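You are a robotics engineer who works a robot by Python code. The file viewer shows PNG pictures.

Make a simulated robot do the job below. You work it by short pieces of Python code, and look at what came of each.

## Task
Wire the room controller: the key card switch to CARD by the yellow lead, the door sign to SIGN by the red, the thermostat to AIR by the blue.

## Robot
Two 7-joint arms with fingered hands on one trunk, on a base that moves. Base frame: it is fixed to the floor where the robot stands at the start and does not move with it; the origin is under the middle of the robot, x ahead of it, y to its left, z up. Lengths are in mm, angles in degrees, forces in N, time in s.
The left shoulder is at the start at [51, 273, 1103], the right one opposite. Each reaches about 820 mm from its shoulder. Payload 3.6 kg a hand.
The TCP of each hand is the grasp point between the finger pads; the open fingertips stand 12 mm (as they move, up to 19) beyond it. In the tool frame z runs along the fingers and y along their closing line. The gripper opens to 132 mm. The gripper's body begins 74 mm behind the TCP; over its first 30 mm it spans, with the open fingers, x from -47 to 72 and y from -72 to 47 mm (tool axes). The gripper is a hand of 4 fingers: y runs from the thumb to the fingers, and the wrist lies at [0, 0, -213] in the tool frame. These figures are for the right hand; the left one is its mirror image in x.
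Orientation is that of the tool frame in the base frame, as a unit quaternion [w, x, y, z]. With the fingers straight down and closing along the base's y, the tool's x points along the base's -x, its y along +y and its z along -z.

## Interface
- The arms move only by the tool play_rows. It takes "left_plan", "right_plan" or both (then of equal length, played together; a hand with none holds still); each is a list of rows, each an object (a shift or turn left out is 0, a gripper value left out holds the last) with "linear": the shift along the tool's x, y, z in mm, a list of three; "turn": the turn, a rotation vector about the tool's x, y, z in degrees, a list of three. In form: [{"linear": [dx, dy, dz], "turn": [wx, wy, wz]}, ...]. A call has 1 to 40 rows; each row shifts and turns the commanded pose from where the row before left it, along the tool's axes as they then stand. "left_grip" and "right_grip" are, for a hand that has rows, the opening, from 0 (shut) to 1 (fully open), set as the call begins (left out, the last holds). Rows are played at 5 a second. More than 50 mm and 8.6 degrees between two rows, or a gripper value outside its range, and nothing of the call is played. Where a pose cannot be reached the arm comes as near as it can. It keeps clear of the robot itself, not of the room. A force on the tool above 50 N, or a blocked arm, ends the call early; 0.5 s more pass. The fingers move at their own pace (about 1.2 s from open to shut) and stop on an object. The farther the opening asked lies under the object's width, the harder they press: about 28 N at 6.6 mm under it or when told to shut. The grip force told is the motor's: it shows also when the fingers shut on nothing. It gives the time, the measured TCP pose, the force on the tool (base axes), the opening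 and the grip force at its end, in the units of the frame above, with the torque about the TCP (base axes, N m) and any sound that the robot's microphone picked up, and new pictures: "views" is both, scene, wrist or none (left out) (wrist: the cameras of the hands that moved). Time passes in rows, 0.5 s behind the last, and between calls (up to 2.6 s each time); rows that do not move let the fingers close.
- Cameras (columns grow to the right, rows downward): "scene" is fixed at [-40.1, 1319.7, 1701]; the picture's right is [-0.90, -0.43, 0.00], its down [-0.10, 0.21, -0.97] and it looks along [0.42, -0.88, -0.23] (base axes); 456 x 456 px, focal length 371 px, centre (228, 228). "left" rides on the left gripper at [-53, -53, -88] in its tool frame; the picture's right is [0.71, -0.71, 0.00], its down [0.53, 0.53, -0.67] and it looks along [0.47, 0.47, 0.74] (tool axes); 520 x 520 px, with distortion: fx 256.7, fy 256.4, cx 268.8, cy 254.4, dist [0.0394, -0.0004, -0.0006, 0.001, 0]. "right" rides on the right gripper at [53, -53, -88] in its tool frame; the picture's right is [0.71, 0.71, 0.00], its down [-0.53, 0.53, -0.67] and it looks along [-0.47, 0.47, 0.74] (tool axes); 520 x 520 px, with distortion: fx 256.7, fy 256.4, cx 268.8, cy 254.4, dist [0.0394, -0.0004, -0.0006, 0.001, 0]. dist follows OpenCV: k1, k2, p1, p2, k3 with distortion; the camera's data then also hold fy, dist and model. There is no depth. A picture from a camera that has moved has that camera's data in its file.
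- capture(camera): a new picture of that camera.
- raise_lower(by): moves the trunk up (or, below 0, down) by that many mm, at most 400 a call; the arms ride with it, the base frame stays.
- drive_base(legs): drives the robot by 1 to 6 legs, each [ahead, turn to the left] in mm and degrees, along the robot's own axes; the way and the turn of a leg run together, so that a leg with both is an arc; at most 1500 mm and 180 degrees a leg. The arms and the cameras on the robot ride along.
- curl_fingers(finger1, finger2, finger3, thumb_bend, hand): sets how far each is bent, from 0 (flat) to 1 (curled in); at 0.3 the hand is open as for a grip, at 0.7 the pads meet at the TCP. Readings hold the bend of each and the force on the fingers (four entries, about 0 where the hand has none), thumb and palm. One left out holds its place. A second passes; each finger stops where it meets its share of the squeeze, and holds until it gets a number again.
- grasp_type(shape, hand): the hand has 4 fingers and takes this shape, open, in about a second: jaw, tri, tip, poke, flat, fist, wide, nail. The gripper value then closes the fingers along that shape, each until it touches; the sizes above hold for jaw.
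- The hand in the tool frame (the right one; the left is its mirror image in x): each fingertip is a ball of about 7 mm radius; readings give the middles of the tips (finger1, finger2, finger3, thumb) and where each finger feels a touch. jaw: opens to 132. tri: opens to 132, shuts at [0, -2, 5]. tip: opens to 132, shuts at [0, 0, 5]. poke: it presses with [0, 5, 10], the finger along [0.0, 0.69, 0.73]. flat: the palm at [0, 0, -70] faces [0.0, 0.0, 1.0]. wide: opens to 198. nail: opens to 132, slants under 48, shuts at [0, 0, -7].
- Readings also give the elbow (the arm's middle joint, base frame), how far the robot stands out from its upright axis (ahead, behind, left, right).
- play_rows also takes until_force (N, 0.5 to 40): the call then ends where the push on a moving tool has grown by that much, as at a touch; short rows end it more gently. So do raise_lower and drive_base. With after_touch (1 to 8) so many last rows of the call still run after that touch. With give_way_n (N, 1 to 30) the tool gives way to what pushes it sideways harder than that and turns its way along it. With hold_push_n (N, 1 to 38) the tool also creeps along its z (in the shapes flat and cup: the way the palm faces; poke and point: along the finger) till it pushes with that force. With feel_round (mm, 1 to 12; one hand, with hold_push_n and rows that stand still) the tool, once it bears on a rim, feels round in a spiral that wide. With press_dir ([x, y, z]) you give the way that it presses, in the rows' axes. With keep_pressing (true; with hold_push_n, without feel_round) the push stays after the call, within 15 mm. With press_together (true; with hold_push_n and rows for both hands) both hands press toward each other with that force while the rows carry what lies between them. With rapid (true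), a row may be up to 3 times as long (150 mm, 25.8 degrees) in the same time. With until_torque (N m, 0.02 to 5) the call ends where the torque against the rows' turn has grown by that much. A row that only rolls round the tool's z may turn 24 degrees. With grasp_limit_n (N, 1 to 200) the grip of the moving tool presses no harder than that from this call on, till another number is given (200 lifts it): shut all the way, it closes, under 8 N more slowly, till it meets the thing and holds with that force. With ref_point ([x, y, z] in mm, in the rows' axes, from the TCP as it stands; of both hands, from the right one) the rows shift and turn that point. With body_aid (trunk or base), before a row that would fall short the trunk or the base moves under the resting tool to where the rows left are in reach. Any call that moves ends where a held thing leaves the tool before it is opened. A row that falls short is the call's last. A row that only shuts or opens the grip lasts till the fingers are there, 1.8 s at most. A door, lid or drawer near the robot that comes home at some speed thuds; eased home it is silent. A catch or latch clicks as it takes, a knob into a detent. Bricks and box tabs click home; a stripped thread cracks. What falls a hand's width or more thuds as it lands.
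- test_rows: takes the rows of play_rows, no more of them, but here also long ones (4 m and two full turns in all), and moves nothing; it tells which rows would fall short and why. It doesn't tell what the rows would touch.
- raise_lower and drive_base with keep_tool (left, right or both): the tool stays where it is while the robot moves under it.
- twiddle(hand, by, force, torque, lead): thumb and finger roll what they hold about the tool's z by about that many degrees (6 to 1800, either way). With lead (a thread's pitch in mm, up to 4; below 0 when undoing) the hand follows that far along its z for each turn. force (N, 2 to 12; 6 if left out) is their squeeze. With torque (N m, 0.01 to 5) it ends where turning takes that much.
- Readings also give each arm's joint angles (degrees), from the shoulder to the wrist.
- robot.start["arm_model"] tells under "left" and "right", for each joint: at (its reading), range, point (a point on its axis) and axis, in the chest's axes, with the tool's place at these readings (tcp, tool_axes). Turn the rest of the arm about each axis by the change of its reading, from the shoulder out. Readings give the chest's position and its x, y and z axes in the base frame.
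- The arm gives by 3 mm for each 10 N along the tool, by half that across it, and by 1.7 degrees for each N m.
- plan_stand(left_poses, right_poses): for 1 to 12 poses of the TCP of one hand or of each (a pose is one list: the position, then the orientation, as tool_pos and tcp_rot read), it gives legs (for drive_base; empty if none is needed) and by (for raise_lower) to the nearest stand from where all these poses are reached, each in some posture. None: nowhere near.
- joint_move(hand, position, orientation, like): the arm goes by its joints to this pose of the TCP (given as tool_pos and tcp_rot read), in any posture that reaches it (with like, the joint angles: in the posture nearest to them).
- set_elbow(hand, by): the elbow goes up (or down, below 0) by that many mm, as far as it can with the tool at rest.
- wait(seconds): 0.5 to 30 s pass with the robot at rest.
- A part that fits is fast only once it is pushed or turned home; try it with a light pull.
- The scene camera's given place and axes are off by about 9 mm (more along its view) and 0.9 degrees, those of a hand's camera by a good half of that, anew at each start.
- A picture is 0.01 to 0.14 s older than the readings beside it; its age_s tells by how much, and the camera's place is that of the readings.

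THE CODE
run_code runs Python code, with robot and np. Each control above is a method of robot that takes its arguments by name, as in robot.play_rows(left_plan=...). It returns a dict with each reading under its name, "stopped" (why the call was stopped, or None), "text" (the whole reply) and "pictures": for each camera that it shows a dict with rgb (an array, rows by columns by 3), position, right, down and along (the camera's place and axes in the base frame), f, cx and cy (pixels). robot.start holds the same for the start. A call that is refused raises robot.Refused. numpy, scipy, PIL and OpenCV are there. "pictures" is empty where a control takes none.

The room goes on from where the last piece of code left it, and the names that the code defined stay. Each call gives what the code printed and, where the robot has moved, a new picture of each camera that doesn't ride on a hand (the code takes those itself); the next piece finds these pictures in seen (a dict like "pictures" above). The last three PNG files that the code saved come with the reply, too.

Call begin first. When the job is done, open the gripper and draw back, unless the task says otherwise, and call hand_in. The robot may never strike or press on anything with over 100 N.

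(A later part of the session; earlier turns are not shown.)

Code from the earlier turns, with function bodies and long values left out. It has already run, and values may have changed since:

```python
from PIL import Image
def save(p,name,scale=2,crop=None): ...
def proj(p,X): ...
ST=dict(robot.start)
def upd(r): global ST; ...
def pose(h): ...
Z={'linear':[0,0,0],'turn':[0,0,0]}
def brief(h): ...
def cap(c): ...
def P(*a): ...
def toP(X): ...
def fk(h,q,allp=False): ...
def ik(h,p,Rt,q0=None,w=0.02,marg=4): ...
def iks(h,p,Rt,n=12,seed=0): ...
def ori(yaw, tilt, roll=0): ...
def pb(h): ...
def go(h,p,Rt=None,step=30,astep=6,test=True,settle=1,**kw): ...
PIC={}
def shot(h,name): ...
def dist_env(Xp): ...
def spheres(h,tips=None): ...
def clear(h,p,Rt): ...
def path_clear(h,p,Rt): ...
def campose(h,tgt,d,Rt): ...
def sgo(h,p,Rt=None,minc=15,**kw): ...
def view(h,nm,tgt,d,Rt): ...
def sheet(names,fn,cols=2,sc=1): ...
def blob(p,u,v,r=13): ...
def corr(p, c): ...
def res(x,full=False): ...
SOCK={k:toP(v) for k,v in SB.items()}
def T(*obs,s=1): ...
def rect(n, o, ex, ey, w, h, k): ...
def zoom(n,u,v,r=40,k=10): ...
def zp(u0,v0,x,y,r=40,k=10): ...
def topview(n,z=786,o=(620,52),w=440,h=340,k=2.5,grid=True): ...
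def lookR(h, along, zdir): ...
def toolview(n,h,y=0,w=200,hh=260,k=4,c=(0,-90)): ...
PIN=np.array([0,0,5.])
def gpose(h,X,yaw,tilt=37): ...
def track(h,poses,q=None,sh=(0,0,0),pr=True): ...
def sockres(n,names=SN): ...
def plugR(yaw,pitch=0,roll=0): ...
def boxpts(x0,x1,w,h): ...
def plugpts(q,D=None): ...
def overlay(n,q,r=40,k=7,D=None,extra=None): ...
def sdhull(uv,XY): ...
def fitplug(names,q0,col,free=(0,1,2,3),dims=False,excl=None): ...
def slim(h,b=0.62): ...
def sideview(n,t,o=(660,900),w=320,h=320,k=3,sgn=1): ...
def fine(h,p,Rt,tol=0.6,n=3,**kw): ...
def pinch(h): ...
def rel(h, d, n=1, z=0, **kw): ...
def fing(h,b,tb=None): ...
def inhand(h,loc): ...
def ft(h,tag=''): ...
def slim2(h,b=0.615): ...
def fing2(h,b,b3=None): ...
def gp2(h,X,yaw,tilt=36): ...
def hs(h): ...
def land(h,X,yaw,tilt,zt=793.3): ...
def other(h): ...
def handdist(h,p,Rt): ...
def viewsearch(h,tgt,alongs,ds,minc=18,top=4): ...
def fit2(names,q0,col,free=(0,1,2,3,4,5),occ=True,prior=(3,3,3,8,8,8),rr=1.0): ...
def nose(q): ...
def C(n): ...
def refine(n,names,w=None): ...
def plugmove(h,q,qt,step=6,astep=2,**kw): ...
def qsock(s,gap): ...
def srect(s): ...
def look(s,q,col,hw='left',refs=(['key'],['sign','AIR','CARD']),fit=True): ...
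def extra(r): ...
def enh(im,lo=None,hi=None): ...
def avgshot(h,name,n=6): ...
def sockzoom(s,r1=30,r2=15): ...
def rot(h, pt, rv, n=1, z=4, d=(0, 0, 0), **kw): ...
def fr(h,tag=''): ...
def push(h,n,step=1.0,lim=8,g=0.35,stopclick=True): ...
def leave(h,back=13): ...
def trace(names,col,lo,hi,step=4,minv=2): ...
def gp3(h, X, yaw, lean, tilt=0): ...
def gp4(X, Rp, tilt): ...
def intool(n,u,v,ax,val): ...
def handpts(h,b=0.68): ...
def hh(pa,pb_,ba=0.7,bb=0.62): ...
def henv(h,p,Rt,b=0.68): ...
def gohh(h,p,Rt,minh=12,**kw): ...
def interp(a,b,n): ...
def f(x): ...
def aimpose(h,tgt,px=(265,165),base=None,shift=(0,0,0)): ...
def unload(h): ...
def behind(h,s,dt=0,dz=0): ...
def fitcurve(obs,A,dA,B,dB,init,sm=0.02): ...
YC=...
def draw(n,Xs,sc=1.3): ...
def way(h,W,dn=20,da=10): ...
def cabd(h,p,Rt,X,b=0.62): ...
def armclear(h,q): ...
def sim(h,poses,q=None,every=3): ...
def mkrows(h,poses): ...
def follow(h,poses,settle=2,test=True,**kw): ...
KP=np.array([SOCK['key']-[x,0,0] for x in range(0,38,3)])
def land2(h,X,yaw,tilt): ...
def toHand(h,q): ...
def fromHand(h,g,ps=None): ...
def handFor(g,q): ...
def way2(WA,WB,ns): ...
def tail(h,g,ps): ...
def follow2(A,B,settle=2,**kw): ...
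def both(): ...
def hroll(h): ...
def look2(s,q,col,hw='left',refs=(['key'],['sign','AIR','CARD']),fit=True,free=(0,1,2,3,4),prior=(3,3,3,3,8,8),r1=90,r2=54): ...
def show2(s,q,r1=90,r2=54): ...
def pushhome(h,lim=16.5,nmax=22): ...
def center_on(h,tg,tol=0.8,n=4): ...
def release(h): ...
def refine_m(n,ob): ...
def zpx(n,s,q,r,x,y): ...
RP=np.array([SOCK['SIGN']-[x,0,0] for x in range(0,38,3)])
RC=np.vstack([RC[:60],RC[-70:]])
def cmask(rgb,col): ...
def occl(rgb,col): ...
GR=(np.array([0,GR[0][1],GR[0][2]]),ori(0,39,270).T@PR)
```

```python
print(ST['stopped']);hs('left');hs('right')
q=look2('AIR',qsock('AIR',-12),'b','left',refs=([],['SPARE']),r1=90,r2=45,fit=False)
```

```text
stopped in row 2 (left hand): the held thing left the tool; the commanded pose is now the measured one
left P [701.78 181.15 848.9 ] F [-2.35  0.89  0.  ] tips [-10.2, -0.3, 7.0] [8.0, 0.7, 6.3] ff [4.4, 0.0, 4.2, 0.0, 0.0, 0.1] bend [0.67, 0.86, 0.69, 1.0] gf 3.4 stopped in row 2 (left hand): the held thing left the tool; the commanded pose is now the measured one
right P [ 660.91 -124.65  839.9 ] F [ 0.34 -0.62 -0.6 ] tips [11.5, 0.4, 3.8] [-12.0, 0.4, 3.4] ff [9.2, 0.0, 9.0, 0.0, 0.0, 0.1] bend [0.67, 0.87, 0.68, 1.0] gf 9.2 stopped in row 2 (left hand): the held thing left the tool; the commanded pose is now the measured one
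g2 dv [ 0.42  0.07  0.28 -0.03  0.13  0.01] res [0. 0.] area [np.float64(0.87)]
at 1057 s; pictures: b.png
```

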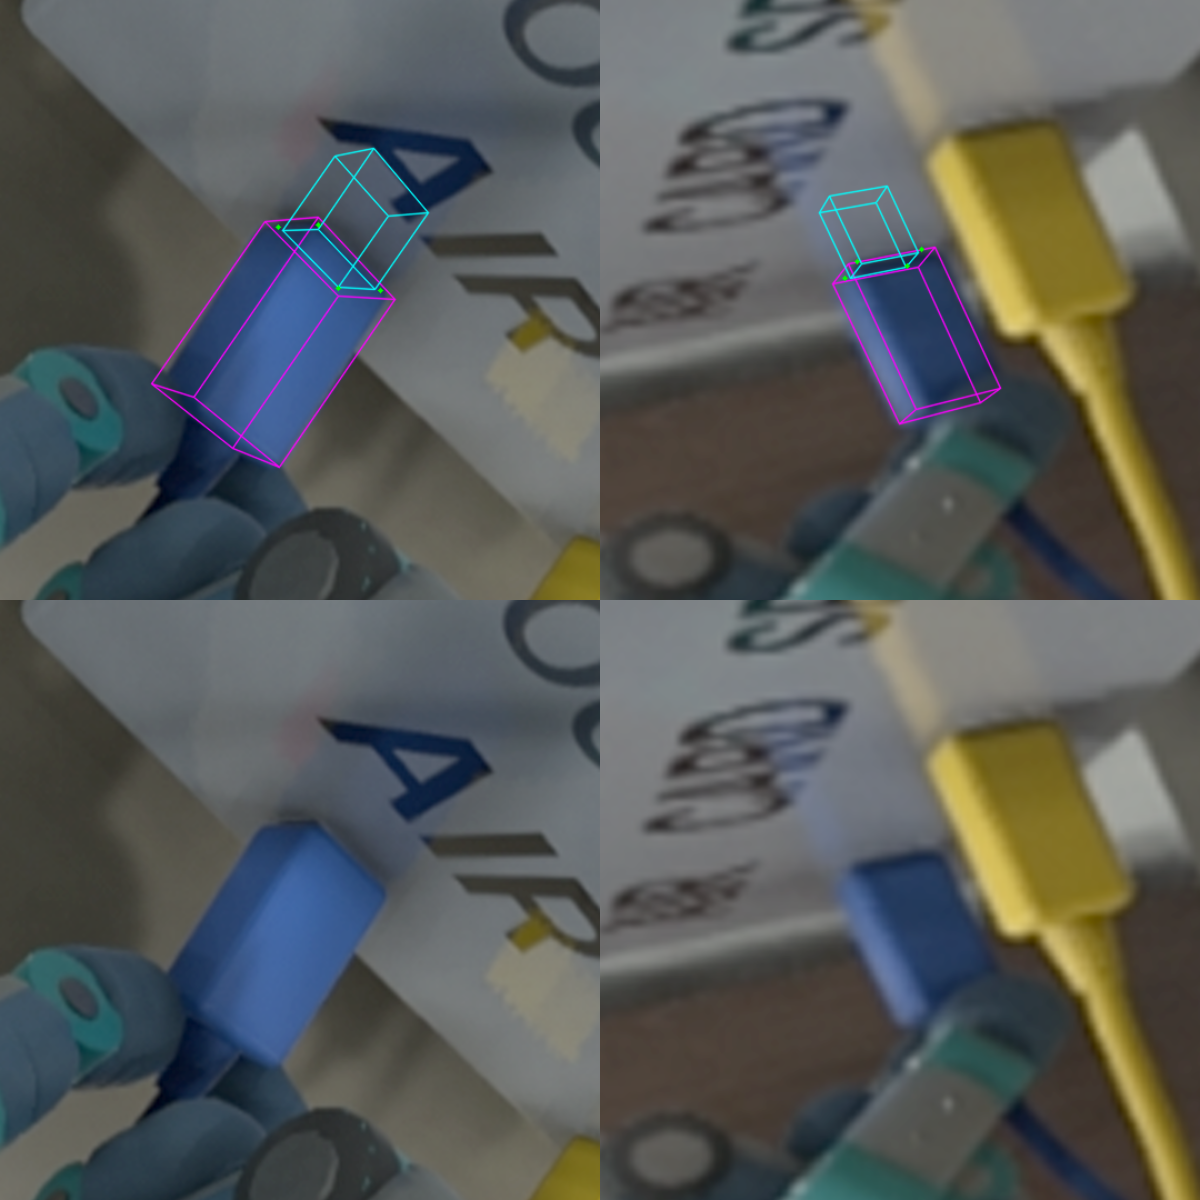

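```python
def push(h,n,step=1.0,lim=8,g=0.35,stopclick=True):
    r=upd(robot.play_rows(**{h+'_plan':[Z]*3}));F=toP(r[h+'_mean force'])
    for i in range(n):
        lat=np.clip(np.where(np.abs(F[1:])>0.4,F[1:]*g,0),-.6,.6)
        r=rel(h,(step,lat[0],lat[1]),1,4)
        F=toP(r.get(h+'_mean force') or r[h+'_ft_force']);t=r[h+'_fingertips'];print(i,toP(r[h+'_tool_pos']),'F',F,r[h+'_finger forces'][:4],t[0][0],t[2][0],extra(r),r['stopped'])
        if np.linalg.norm(F)>lim or r['stopped'] or (extra(r) and stopclick): break
    return r
fing2('left',0.64)
center_on('left',SOCK['AIR']+[-36.3,0.0,0.0],1.2)
fing2('left',0.69);fing2('left',0.70);hs('left')
r=push('left',16,1.4,16.5,g=0.2,stopclick=False)
q=look2('AIR',qsock('AIR',-12),'b','left',refs=([],['SPARE']),r1=90,r2=45,fit=False)
```

```text
pinch at [702.99 181.33 847.25]
left P [698.03 180.05 851.5 ] F [-1.79 -0.42  0.7 ] tips [-7.8, 0.5, 6.5] [7.5, 0.5, 6.8] ff [3.9, 0.0, 3.9, 0.0, 0.0, 0.1] bend [0.68, 0.86, 0.68, 1.0] gf 4.3 None
0 [698.21 180.31 851.5 ] F [-3.85 -0.33 -0.03] [4.1, 0.0, 4.1, 0.0] -7.8 7.5 [] None
1 [698.65 180.39 851.4 ] F [-5.6  -0.32  0.18] [4.6, 0.1, 4.5, 0.0] -7.7 7.5 [] None
2 [699.26 180.   852.2 ] F [-7.58 -0.26 -0.04] [4.9, 0.0, 5.0, 0.0] -7.7 7.5 [] None
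3 [701.8  181.56 851.6 ] F [-5.3  -0.36 -0.25] [4.4, 0.1, 6.0, 0.0] -10.1 7.5 [] stopped in row 5 (left hand): the held thing left the tool; the commanded pose is now the measured one
g2 dv [ 0.43  0.05  0.28 -0.03  0.13  0.02] res [0. 0.] area [np.float64(0.87)]
at 1070 s; pictures: scene, b.png
```

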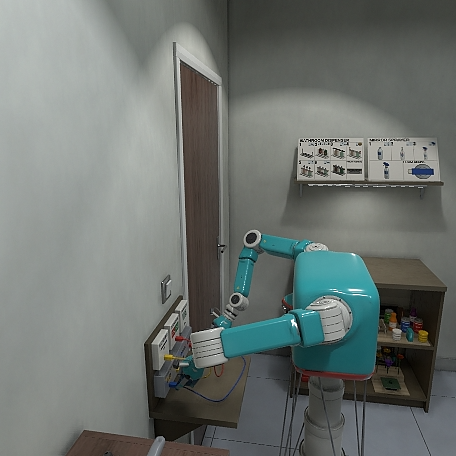

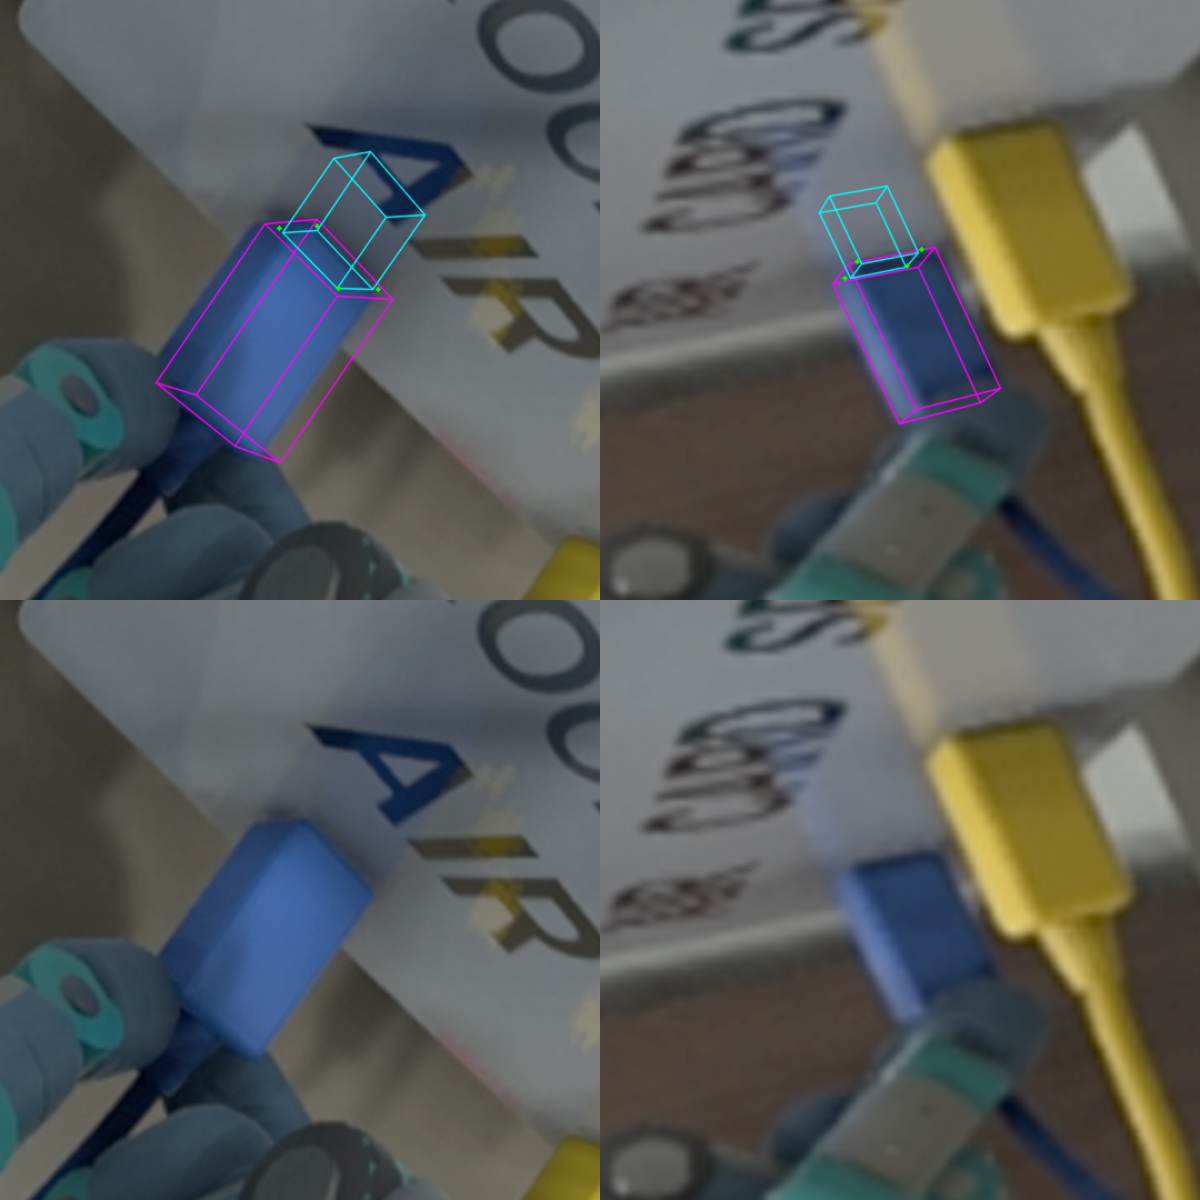

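```python
fing2('left',0.70);hs('left')
r=rel('left',(9,0,0.3),4,3,until_force=14);hs('left');print(r.get('left_mean force'),extra(r))
q=look2('AIR',qsock('AIR',-12),'b','left',refs=([],['SPARE']),r1=90,r2=45,fit=False)
```

```text
left P [702.48 181.05 850.  ] F [-1.85 -2.8   0.5 ] tips [-9.9, -0.1, 5.9] [8.1, 0.0, 5.1] ff [4.4, 0.0, 6.9, 0.1, 0.0, 0.0] bend [0.68, 0.86, 0.69, 1.0] gf 6.0 None
left P [703.14 180.44 849.  ] F [-4.74 -0.92  1.1 ] tips [-8.7, -0.4, 7.7] [9.6, 0.1, 5.8] ff [4.5, 0.0, 4.0, 0.0, 0.0, 0.1] bend [0.68, 0.87, 0.68, 1.0] gf 4.4 stopped in row 5 (left hand): the force on the tool changed by as much as was asked; the commanded pose now lies on the row's line, as far along as the tool got
None []
g2 dv [-0.   -0.06 -0.02  0.01 -0.    0.01] res [-0. -0.] area [np.float64(0.88)]
at 1072 s; pictures: scene, b.png
```

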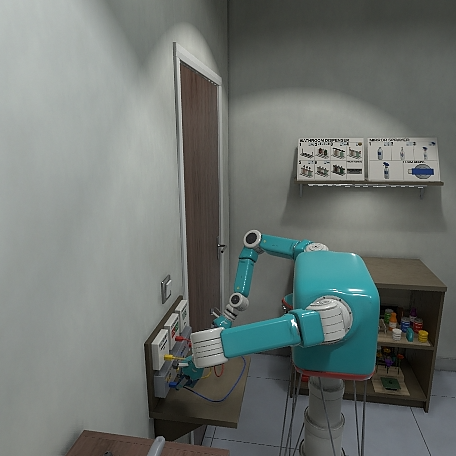

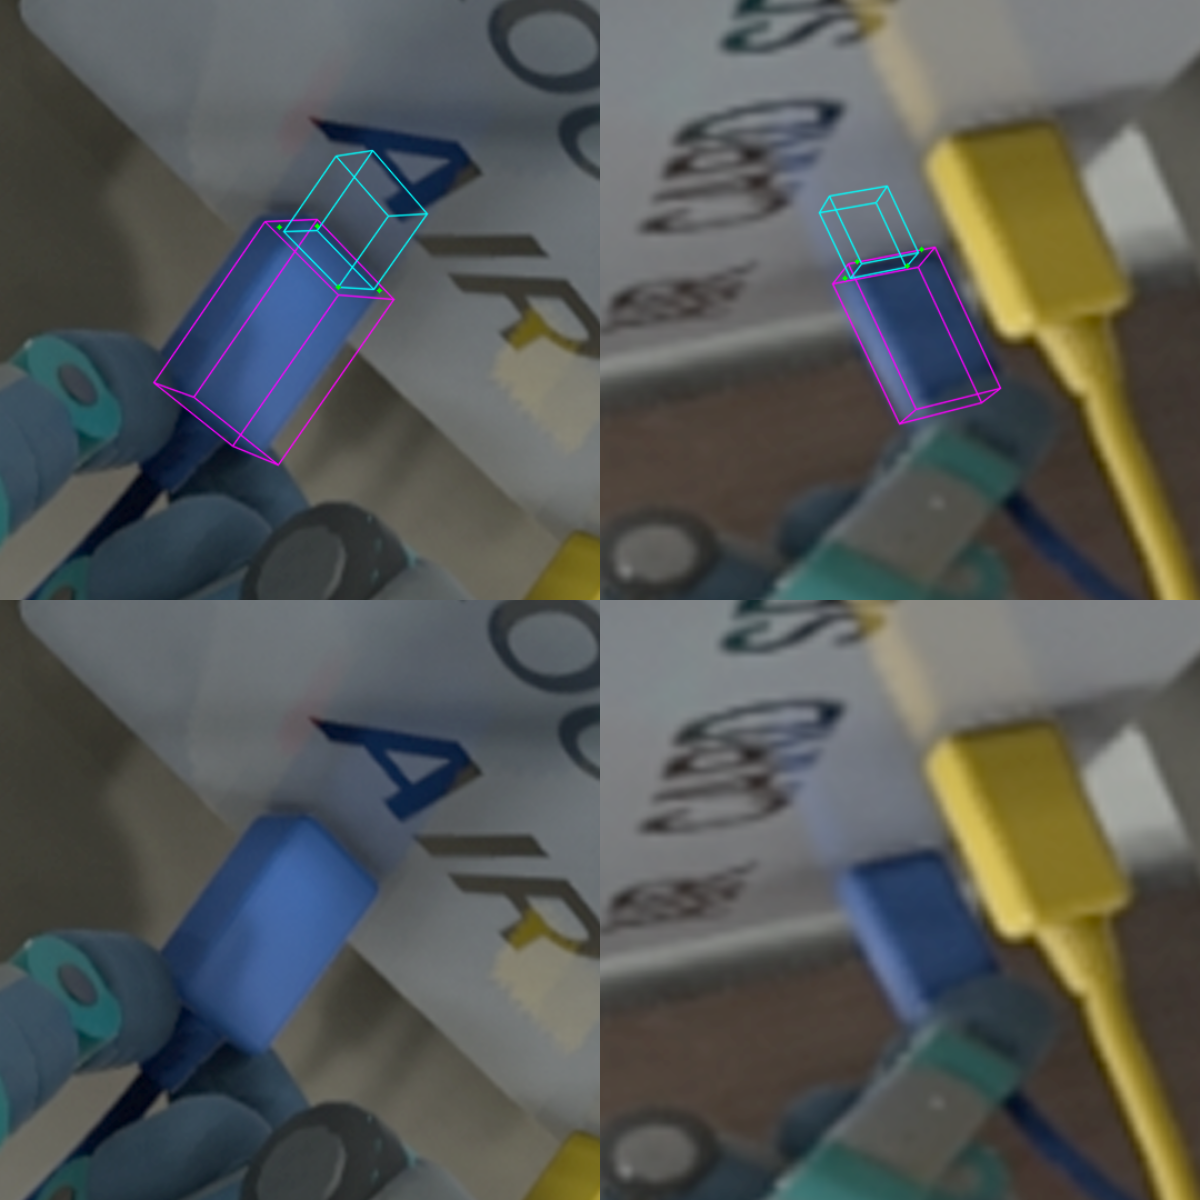

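```python
fing2('left',0.6);rel('left',(-10,0,3),2,2);fr('left')
avgshot('left','vA',3)
rel('left',(-15,12,18),3,0,until_force=3);rel('left',(-10,50,10),5,1,until_force=3);fr('left')
avgshot('left','vA2',3)
P2=gp2('left',(650,245,985),0,30);follow('left',interp(pose('left'),P2,7),until_force=3);pb('left')
u=proj(C('vA'),P(SOCK['AIR']-[12,0,0]))[0];u2=proj(C('vA2'),P(SOCK['AIR']-[12,0,0]))[0]
Image.fromarray(np.hstack([enh(zoom('vA',*u,60,5)) if False else zoom('vA',*u,60,5),zoom('vA2',*u2,60,5)])).save('b.png')
both()
```

```text
[694.67 181.75 851.6 ] F [-0.41  0.05 -0.17] T [-0.01  0.04  0.01] [0.1, 0.1, 0.1, 0.0] [] None
 [668.4  242.03 880.5 ] F [-0.41  0.05 -0.17] T [-0.04 -0.04  0.02] [0.0, 0.0, 0.1, 0.0] [] None
left P [650.23 247.61 990.  ] z [0.5, 0.0, -0.86] x [0.0, -1.0, 0.0] F [0.28 0.23 0.7 ] w 40.2 J [92, 61, -95, 127, 58, -69, -84] elb [ 484.  512. 1279.] None
left P [650.23 247.61 990.  ] F [0.28 0.23 0.7 ] tips [-23.9, 0.6, 5.7] [23.7, 0.6, 4.7] ff [0.0, 0.1, 0.1, 0.0, 0.0, 0.1] bend [0.6, 0.87, 0.6, 1.0] gf 0.1 None
right P [ 660.21 -125.28  839.5 ] F [ 1.39  0.85 -0.4 ] tips [11.5, 0.4, 3.8] [-12.0, 0.4, 3.4] ff [9.1, 0.1, 9.1, 0.1, 0.0, 0.0] bend [0.67, 0.87, 0.68, 1.0] gf 9.3 None
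at 1083 s; pictures: scene, b.png, a.png, s.png
```

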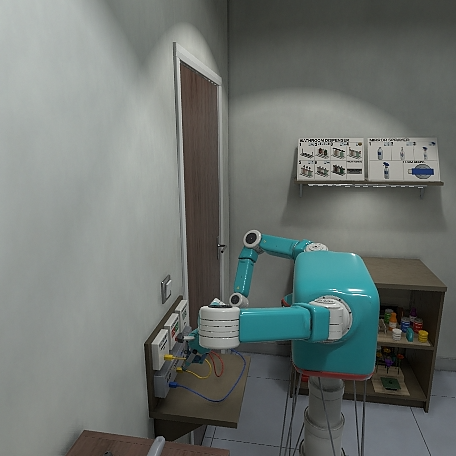

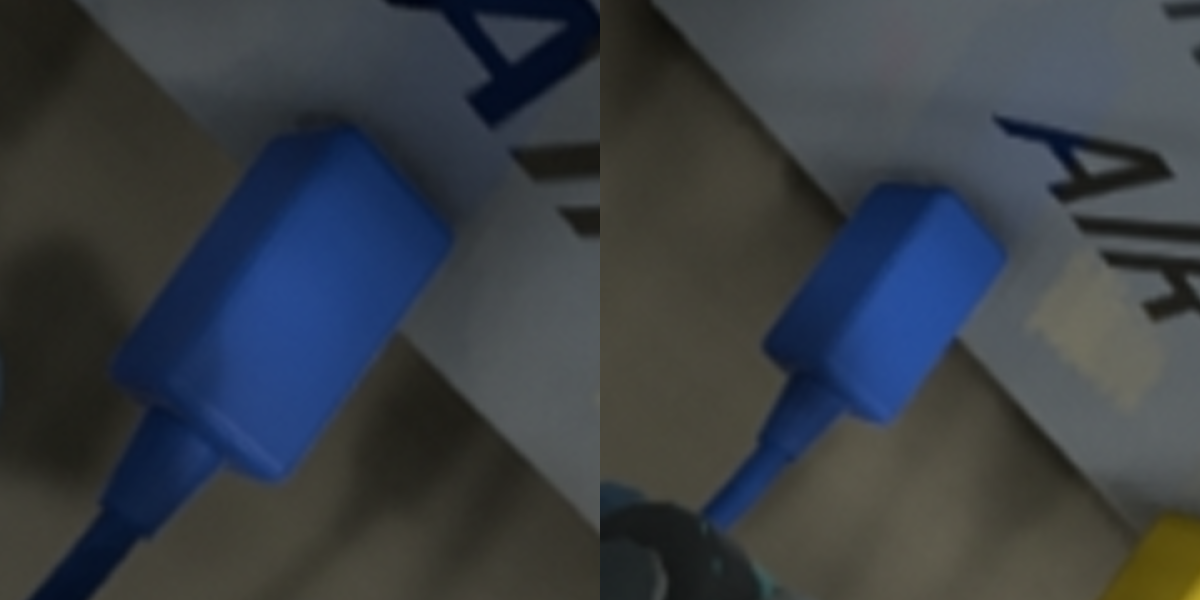

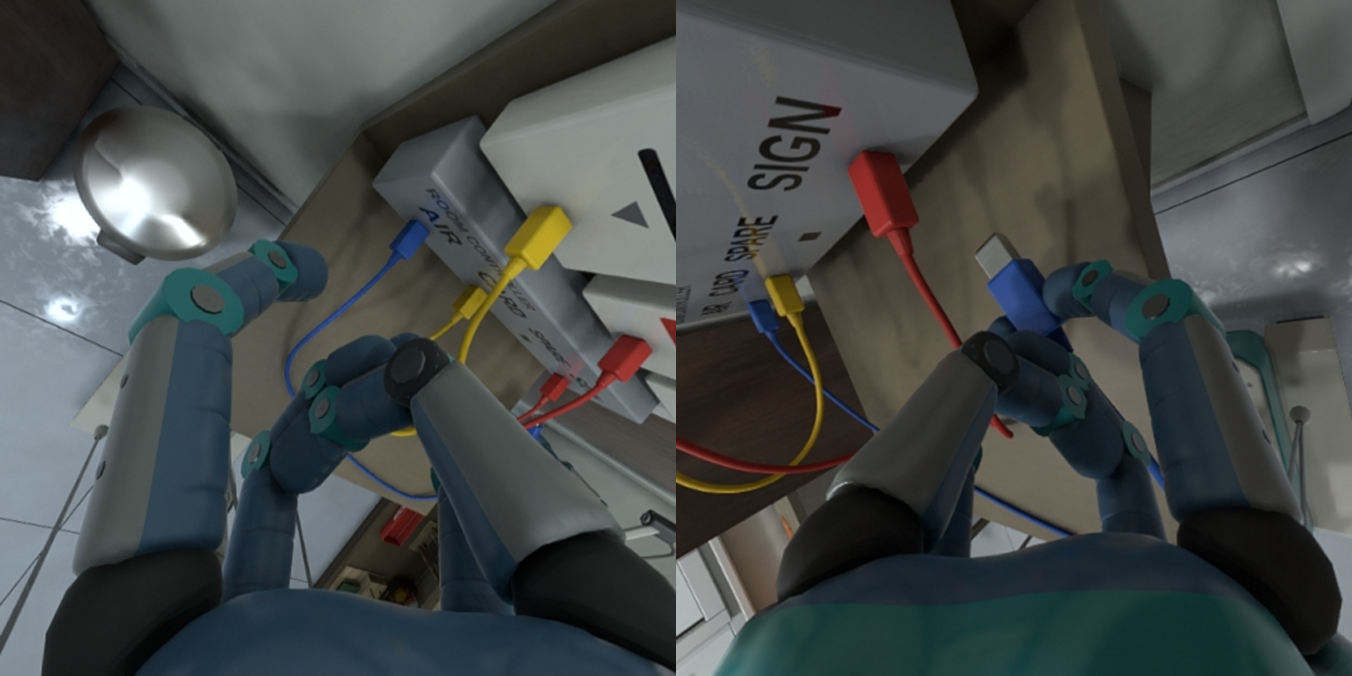

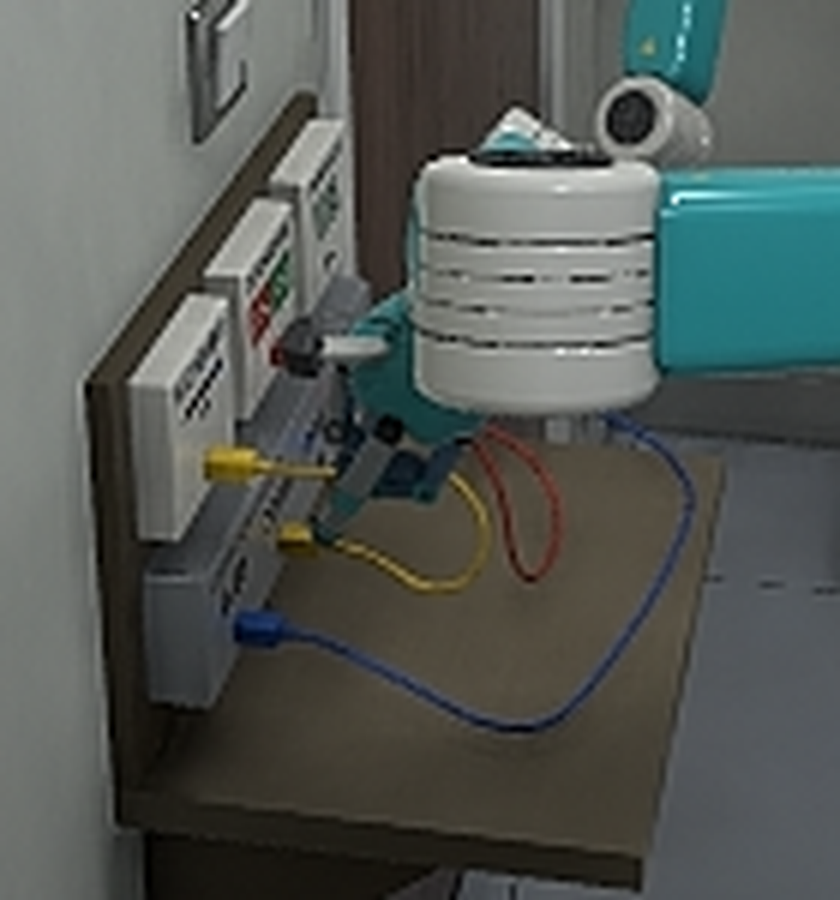

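```python
SP=np.array([SOCK['sign']-[x,0,0] for x in range(0,38,3)]);OB=np.vstack([YC[::3],RC[::2],KP,SP,RP,[[590,70,870],[570,30,830]]])
insR=handFor(GR,qsock('therm',14));res=[]
def camaim(h,cam,tgt,px,roll):
    al=P(np.array(tgt)-cam);al/=np.linalg.norm(al);u=np.cross(al,[0,0,1.]);u/=np.linalg.norm(u);v=np.cross(al,u)
    rt=u*np.cos(np.radians(roll))+v*np.sin(np.radians(roll));dn=np.cross(al,rt)
    ax=np.array([[0.71,0.71,0],[-0.53,0.53,-0.67],[-0.47,0.47,0.74]]) if h=='right' else np.array([[0.71,-0.71,0],[0.53,0.53,-0.67],[0.47,0.47,0.74]])
    U,_,Vt=np.linalg.svd(np.array([rt,dn,al]).T@ax);Rt=U@Vt;cl=np.array([53 if h=='right' else -53,-53,-88.])
    return aimpose(h,tgt,px,base=(P(cam)-Rt@cl,Rt))
for cam in [(680,120,1010),(690,110,1025),(670,100,1030),(690,140,1020),(700,100,1040)]:
    for px in [(265,150),(400,170),(450,240)]:
        for roll in range(-180,180,30):
            Ap=camaim('left',np.array(cam,float),SOCK['therm']-[20,0,0],px,roll)
            c=(cabd('left',*Ap,OB,0.6),henv('left',*Ap,0.6),hh(insR,Ap,0.68,0.6))
            if min(c)<16: continue
            qq,e=ik('left',*Ap,marg=8)
            if e<0.5 and armclear('left',qq)>30: res.append((np.abs(qq-ST['left_joint angles']).max(),cam,px,roll,np.round(c),np.round(qq),Ap))
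res.sort(key=lambda x:x[0])
for i,r_ in enumerate(res[:14]): print(i,r_[:6],np.round(toP(r_[6][0])))
```

```text
0 (np.float64(32.266089676814445), (690, 110, 1025), (265, 150), -150, array([52., 36., 20.]), array([ 75.,  36., -72.,  98.,  64., -37., -59.])) [ 697.   -5. 1019.]
1 (np.float64(33.83779837494697), (680, 120, 1010), (265, 150), -150, array([45., 41., 28.]), array([ 69.,  38., -68., 102.,  54., -35., -54.])) [ 691.    5. 1015.]
2 (np.float64(35.818816066372776), (690, 140, 1020), (450, 240), -150, array([21., 39., 44.]), array([ 81.,  33., -77.,  91.,  92., -62., -98.])) [648.  50. 962.]
3 (np.float64(37.798625003415935), (690, 140, 1020), (400, 170), -150, array([35., 40., 35.]), array([  75.,   38.,  -70.,   95.,   96.,  -52., -102.])) [651.  35. 990.]
4 (np.float64(38.40725571982309), (690, 140, 1020), (265, 150), -120, array([30., 42., 35.]), array([ 63.,  42., -69., 110.,  36., -31., -71.])) [ 677.   26. 1008.]
5 (np.float64(38.47863879819459), (690, 140, 1020), (265, 150), -150, array([44., 40., 51.]), array([ 73.,  42., -72., 102.,  68., -31., -64.])) [ 693.   24. 1022.]
at 1083 s; pictures: none, as the robot has not moved
```

```python
Ap=res[5][6];M=(P((660,140,1030)),interp(pose('left'),Ap,2)[0][1])
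ps=interp(pose('left'),M,9)+interp(M,Ap,9);print(min(cabd('left',*a,OB,0.6) for a in ps),min(henv('left',*a,0.6) for a in ps),hh(handFor(GR,qsock('therm',-7)),Ap))
assert min(cabd('left',*a,OB,0.6) for a in ps)>15
follow('left',ps,until_force=3);pb('left')
B1=gp2('right',(665,-120,900),3,38);B2=handFor(GR,qsock('therm',35)+[0,-10,0,0,0,0]);B3=handFor(GR,qsock('therm',14))
ps=interp(pose('right'),B1,6)+interp(B1,B2,6)+interp(B2,B3,5);print(min(cabd('right',*a,OB,0.68) for a in ps),min(henv('right',*a) for a in ps),min(hh(a,Ap) for a in ps))
follow('right',ps,until_force=3,settle=4);pb('right');hs('right')
q=look2('therm',qsock('therm',14),'b','right',refs=(['therm'],['therm']),r2=45,fit=False);sheet(['g1','g2'],'a.png',2,1.3)
avgshot('scene','ks',4);save(PIC['ks'],'s.png',6,(130,280,270,430))
```

```text
44.18072351458985 40.28725976319084 40.83522546624923
left P [ 691.82   22.35 1021.3 ] z [0.33, -0.77, -0.55] x [0.37, -0.43, 0.82] F [-0.18 -0.26  0.  ] w 40.2 J [74, 43, -74, 103, 67, -29, -62] elb [ 521.  456. 1169.] None
26.805195726194384 35.55107480225831 50.93845958192465
right P [705.71 -72.04 957.7 ] z [0.63, 0.0, -0.78] x [0.01, -1.0, -0.0] F [-0.11 -0.38  0.4 ] w 34.9 J [111, 35, -123, 111, 50, -50, -61] elb [ 512. -264. 1336.] None
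right P [705.71 -72.04 957.7 ] F [-0.11 -0.38  0.4 ] tips [11.5, 0.4, 3.8] [-12.0, 0.4, 3.4] ff [9.1, 0.0, 9.3, 0.0, 0.0, 0.1] bend [0.67, 0.87, 0.68, 1.0] gf 8.9 None
g1 dv [-0.04  0.79  0.21 -0.1  -0.   -0.01] res [-0.  0.] area [np.float64(1.01)]
g2 dv [ 0.32 -0.08 -0.06  0.02  0.07  0.03] res [ 0. -0.] area [np.float64(0.99)]
at 1101 s; pictures: scene, b.png, a.png, s.png
```

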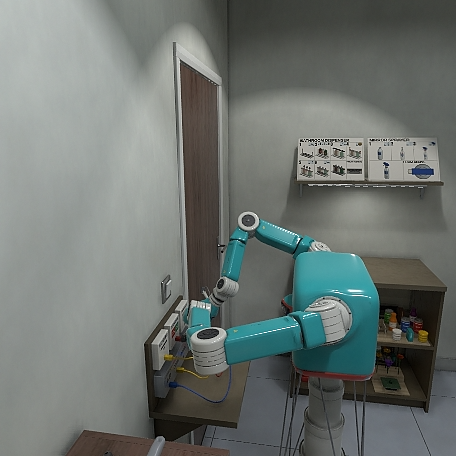

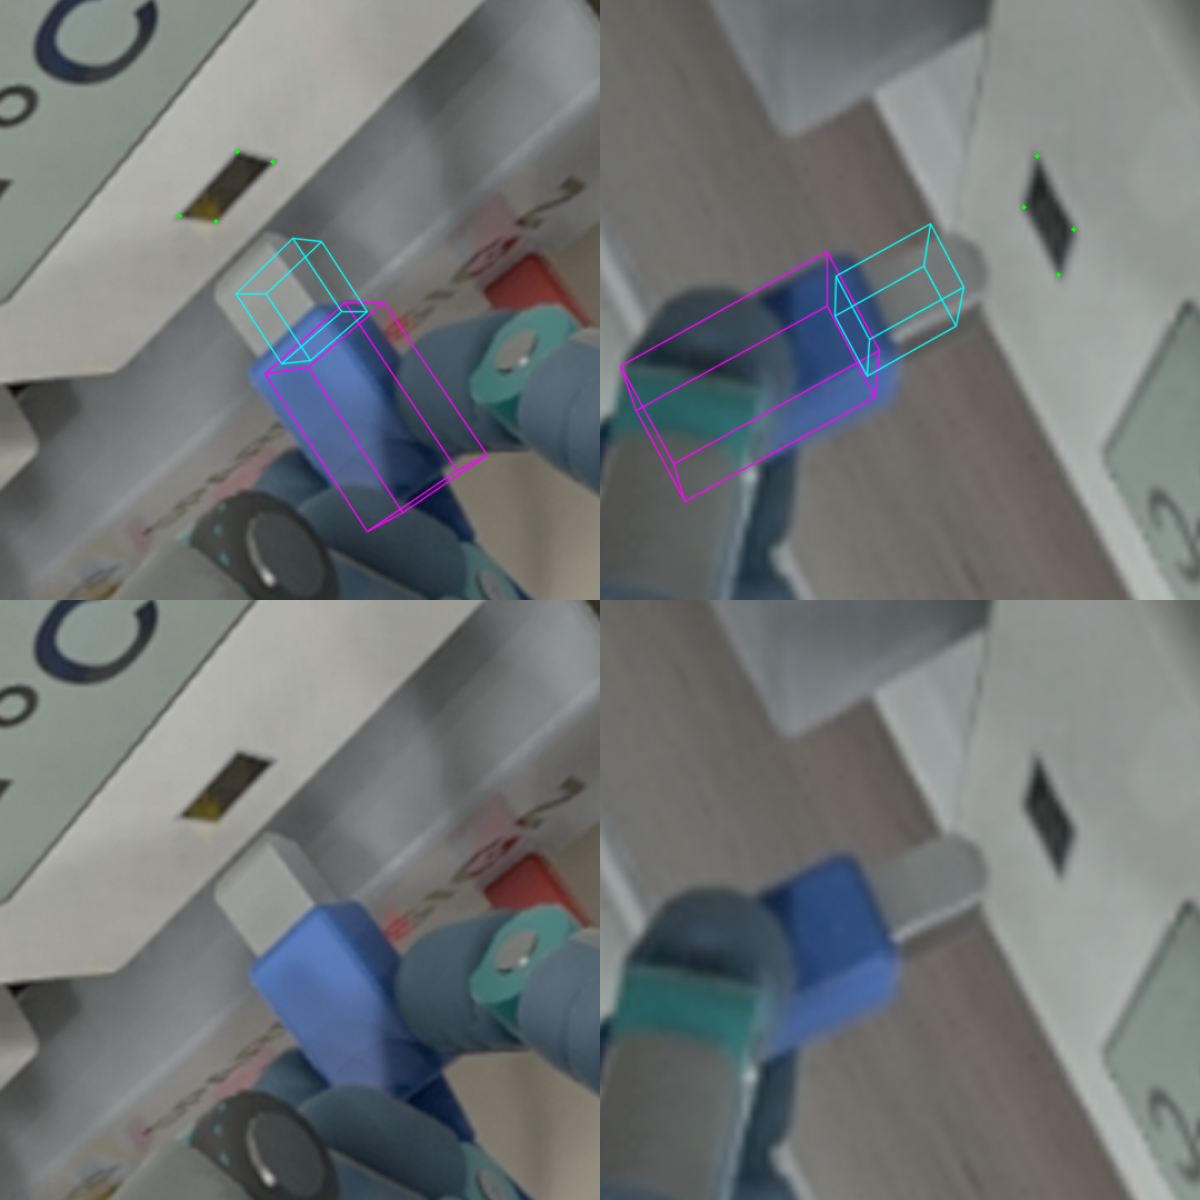

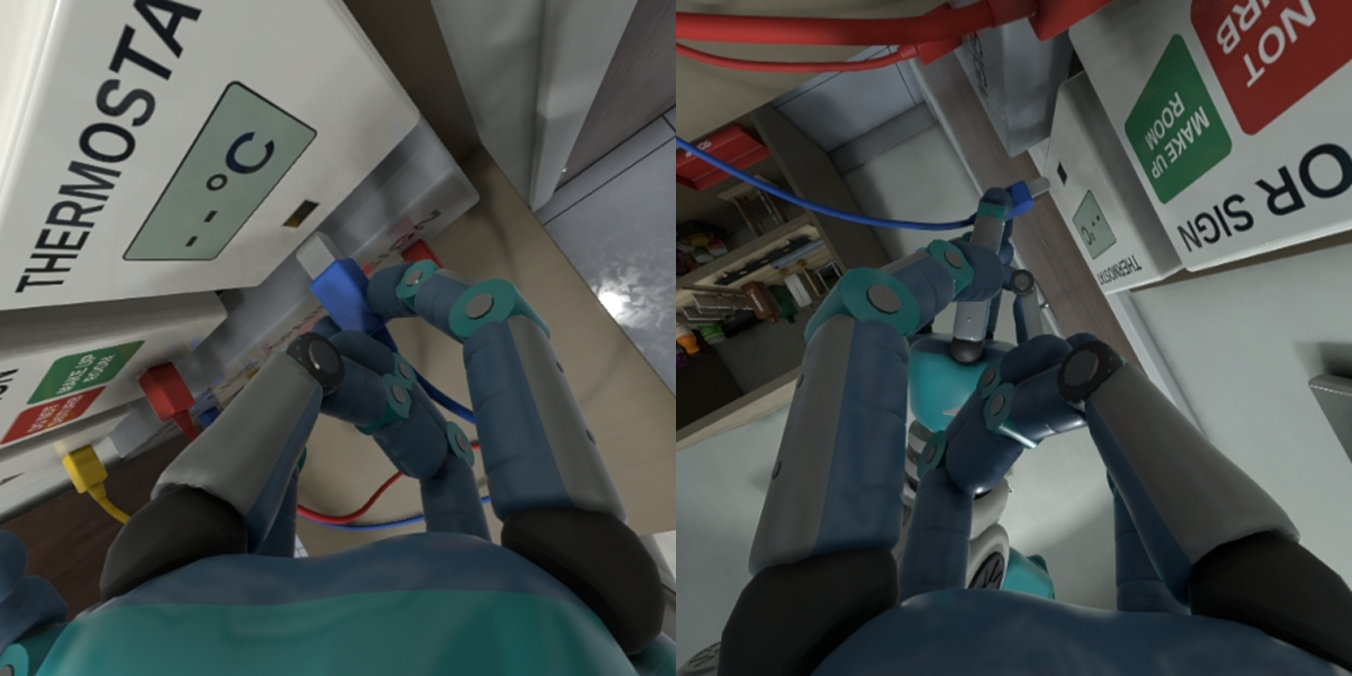

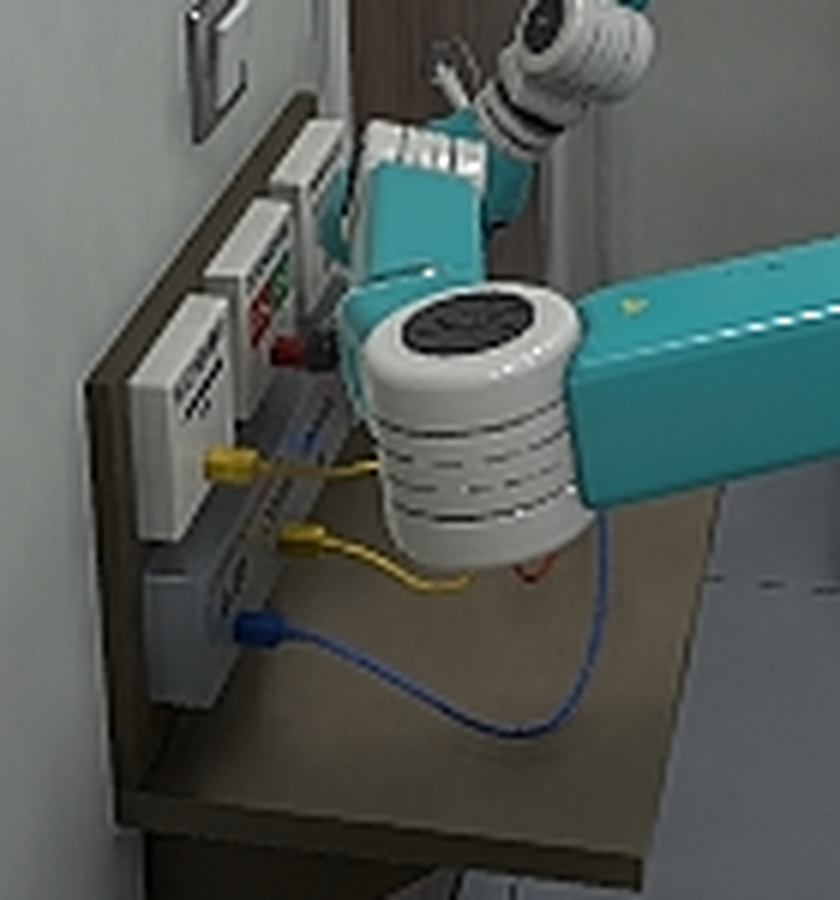

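```python
q0=qsock('therm',14)
obs=[('g1',90,(1,1,1),216,291),('g1',90,(1,-1,1),269,235)]
q,e=fit2(['g1','g2'],q0+[1.5,0.8,2,0,3,0],'b',free=(0,1,2,3,4),prior=(3,3,3,1.5,5,8));print(q,e,nose(q)-SOCK['therm']);show2('therm',q,67,38)
```

```text
[714.51 -71.1  951.87   0.62   6.91   0.  ] 0.15149502219034164 [-12.51   2.     3.43]
at 1101 s; pictures: b.png
```

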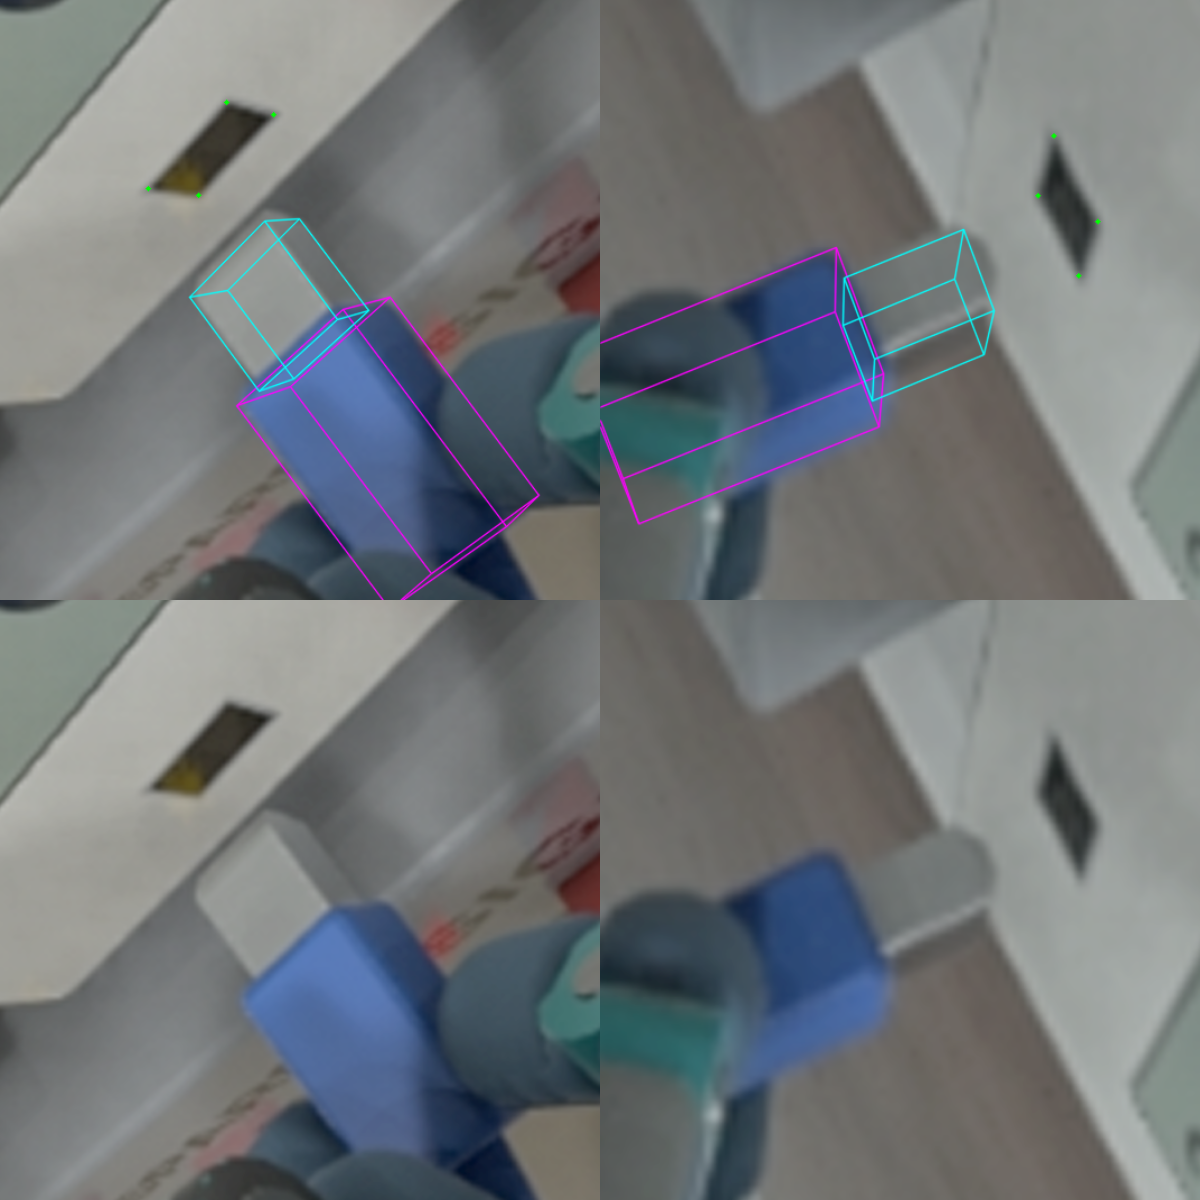

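```python
q=np.r_[714.5,-71.2,951.9,0.5,5.0,0]
qt=qsock('therm',8.5);qt[4]=0.5;qt[2]-=0.2
r=plugmove('right',q,qt,step=3,astep=1.5,until_force=3);pb('right')
q=look2('therm',qt,'b','right',refs=(['therm'],['therm']),r1=54,r2=30,prior=(3,3,3,1.5,3,8))
```

```text
right P [709.61 -73.69 957.1 ] z [0.57, -0.0, -0.82] x [-0.01, -1.0, 0.0] F [0.15 0.16 0.2 ] w 35.1 J [112, 35, -123, 107, 59, -46, -67] elb [ 515. -266. 1339.] None
g1 dv [-0.5   0.34  0.02 -0.04 -0.06 -0.03] res [-0.  0.] area [np.float64(1.02)]
g2 dv [ 0.33 -0.02 -0.04  0.01  0.07  0.03] res [ 0. -0.] area [np.float64(0.98)]
plug [717.86 -72.66 950.65  -1.05   4.82   0.  ] 0.19 nose-sock [-9.07 -0.3   1.3 ]
at 1103 s; pictures: scene, b.png
```

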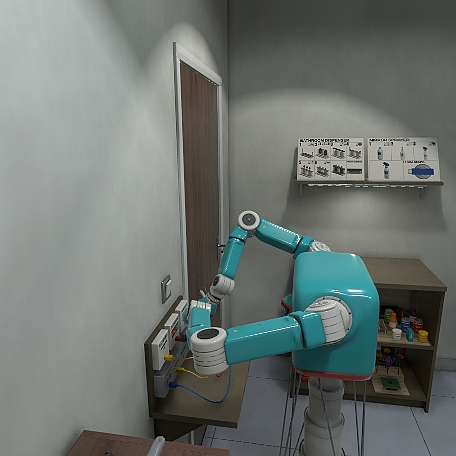

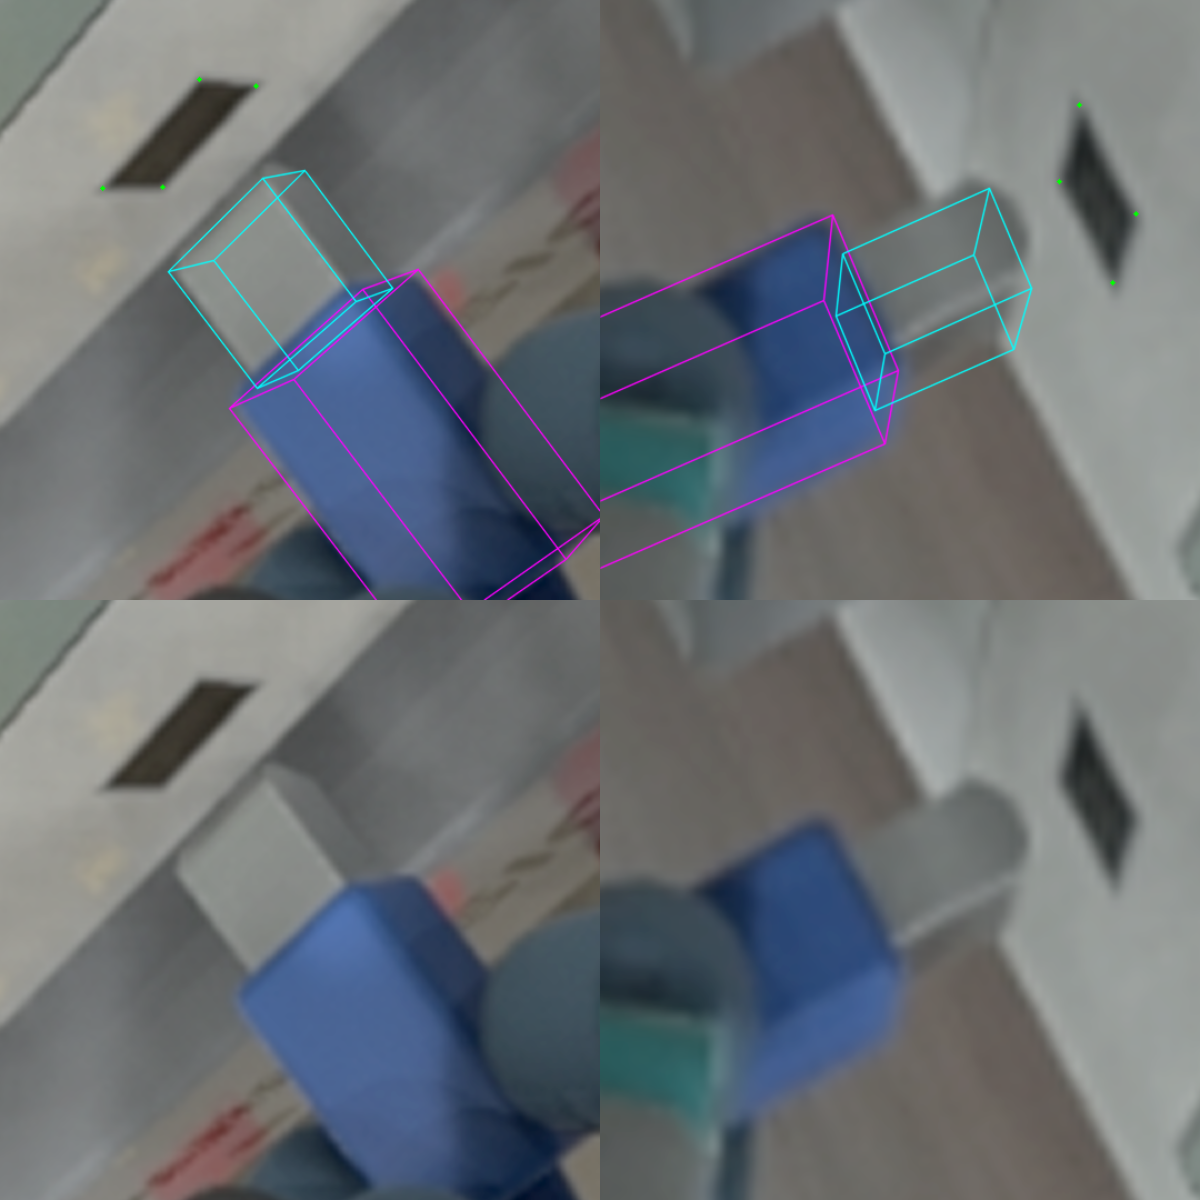

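```python
rel('right',(6,0.2,-0.2),3,3,until_force=2);fr('right')
r=push('right',16,1.0,7.3)
q=look2('therm',qsock('therm',-7),'b','right',refs=([],[]),r1=67,r2=38,fit=False);print(inhand('right',PIN))
```

```text
[715.51 -71.65 954.8 ] F [ 0.13 -0.34 -0.28] T [ 0.02 -0.02 -0.02] [9.3, 0.1, 9.2, 0.1] [] None
0 [718.37 -72.89 956.1 ] F [ 0.17  0.09 -0.32] [9.2, 0.1, 9.3, 0.1] 11.5 -12.0 [] None
1 [717.04 -72.82 957.5 ] F [-0.02 -0.26 -0.13] [9.2, 0.0, 9.1, 0.0] 11.5 -12.0 [] None
2 [717.14 -72.85 957.5 ] F [-0.22  0.15 -0.24] [9.2, 0.0, 9.2, 0.1] 11.5 -12.0 [] None
3 [718.8  -73.95 957.  ] F [-0.32 -0.38 -0.25] [9.2, 0.0, 9.1, 0.0] 11.5 -12.0 [] None
4 [720.64 -72.61 957.1 ] F [-1.4   0.07  0.08] [9.6, 0.0, 9.4, 0.0] 11.5 -12.0 [] None
5 [720.69 -73.15 956.7 ] F [-1.77 -0.28  0.3 ] [9.7, 0.1, 9.4, 0.0] 11.5 -12.0 [] None
6 [721.04 -72.31 957.5 ] F [-3.01 -0.29  0.18] [9.8, 0.0, 9.6, 0.0] 11.5 -12.0 [] None
7 [721.63 -72.07 957.7 ] F [-3.61 -0.46 -0.22] [10.0, 0.0, 9.6, 0.0] 11.5 -11.7 [] None
8 [723.1  -72.39 957.1 ] F [-3.07 -0.06 -0.01] [9.9, 0.1, 9.8, 0.0] 11.5 -11.7 [] None
9 [723.6  -72.12 956.7 ] F [-3.92  0.24  0.23] [9.9, 0.0, 9.9, 0.0] 11.5 -11.7 [] None
10 [724.55 -73.85 956.5 ] F [-4.73  0.01  0.2 ] [9.9, 0.0, 10.1, 0.0] 11.5 -11.7 [] None
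11 [724.84 -73.93 956.7 ] F [-5.88 -0.05  0.12] [10.1, 0.0, 10.2, 0.1] 11.5 -11.2 [] None
12 [725.03 -73.99 956.1 ] F [-5.94 -0.01  0.81] [10.2, 0.0, 10.5, 0.0] 11.5 -11.6 [] None
13 [725.88 -73.92 956.2 ] F [-7.28  0.09  0.52] [10.5, 0.1, 10.5, 0.1] 11.5 -11.2 [] None
[728.7  -73.94 952.07]
at 1120 s; pictures: scene, b.png
```

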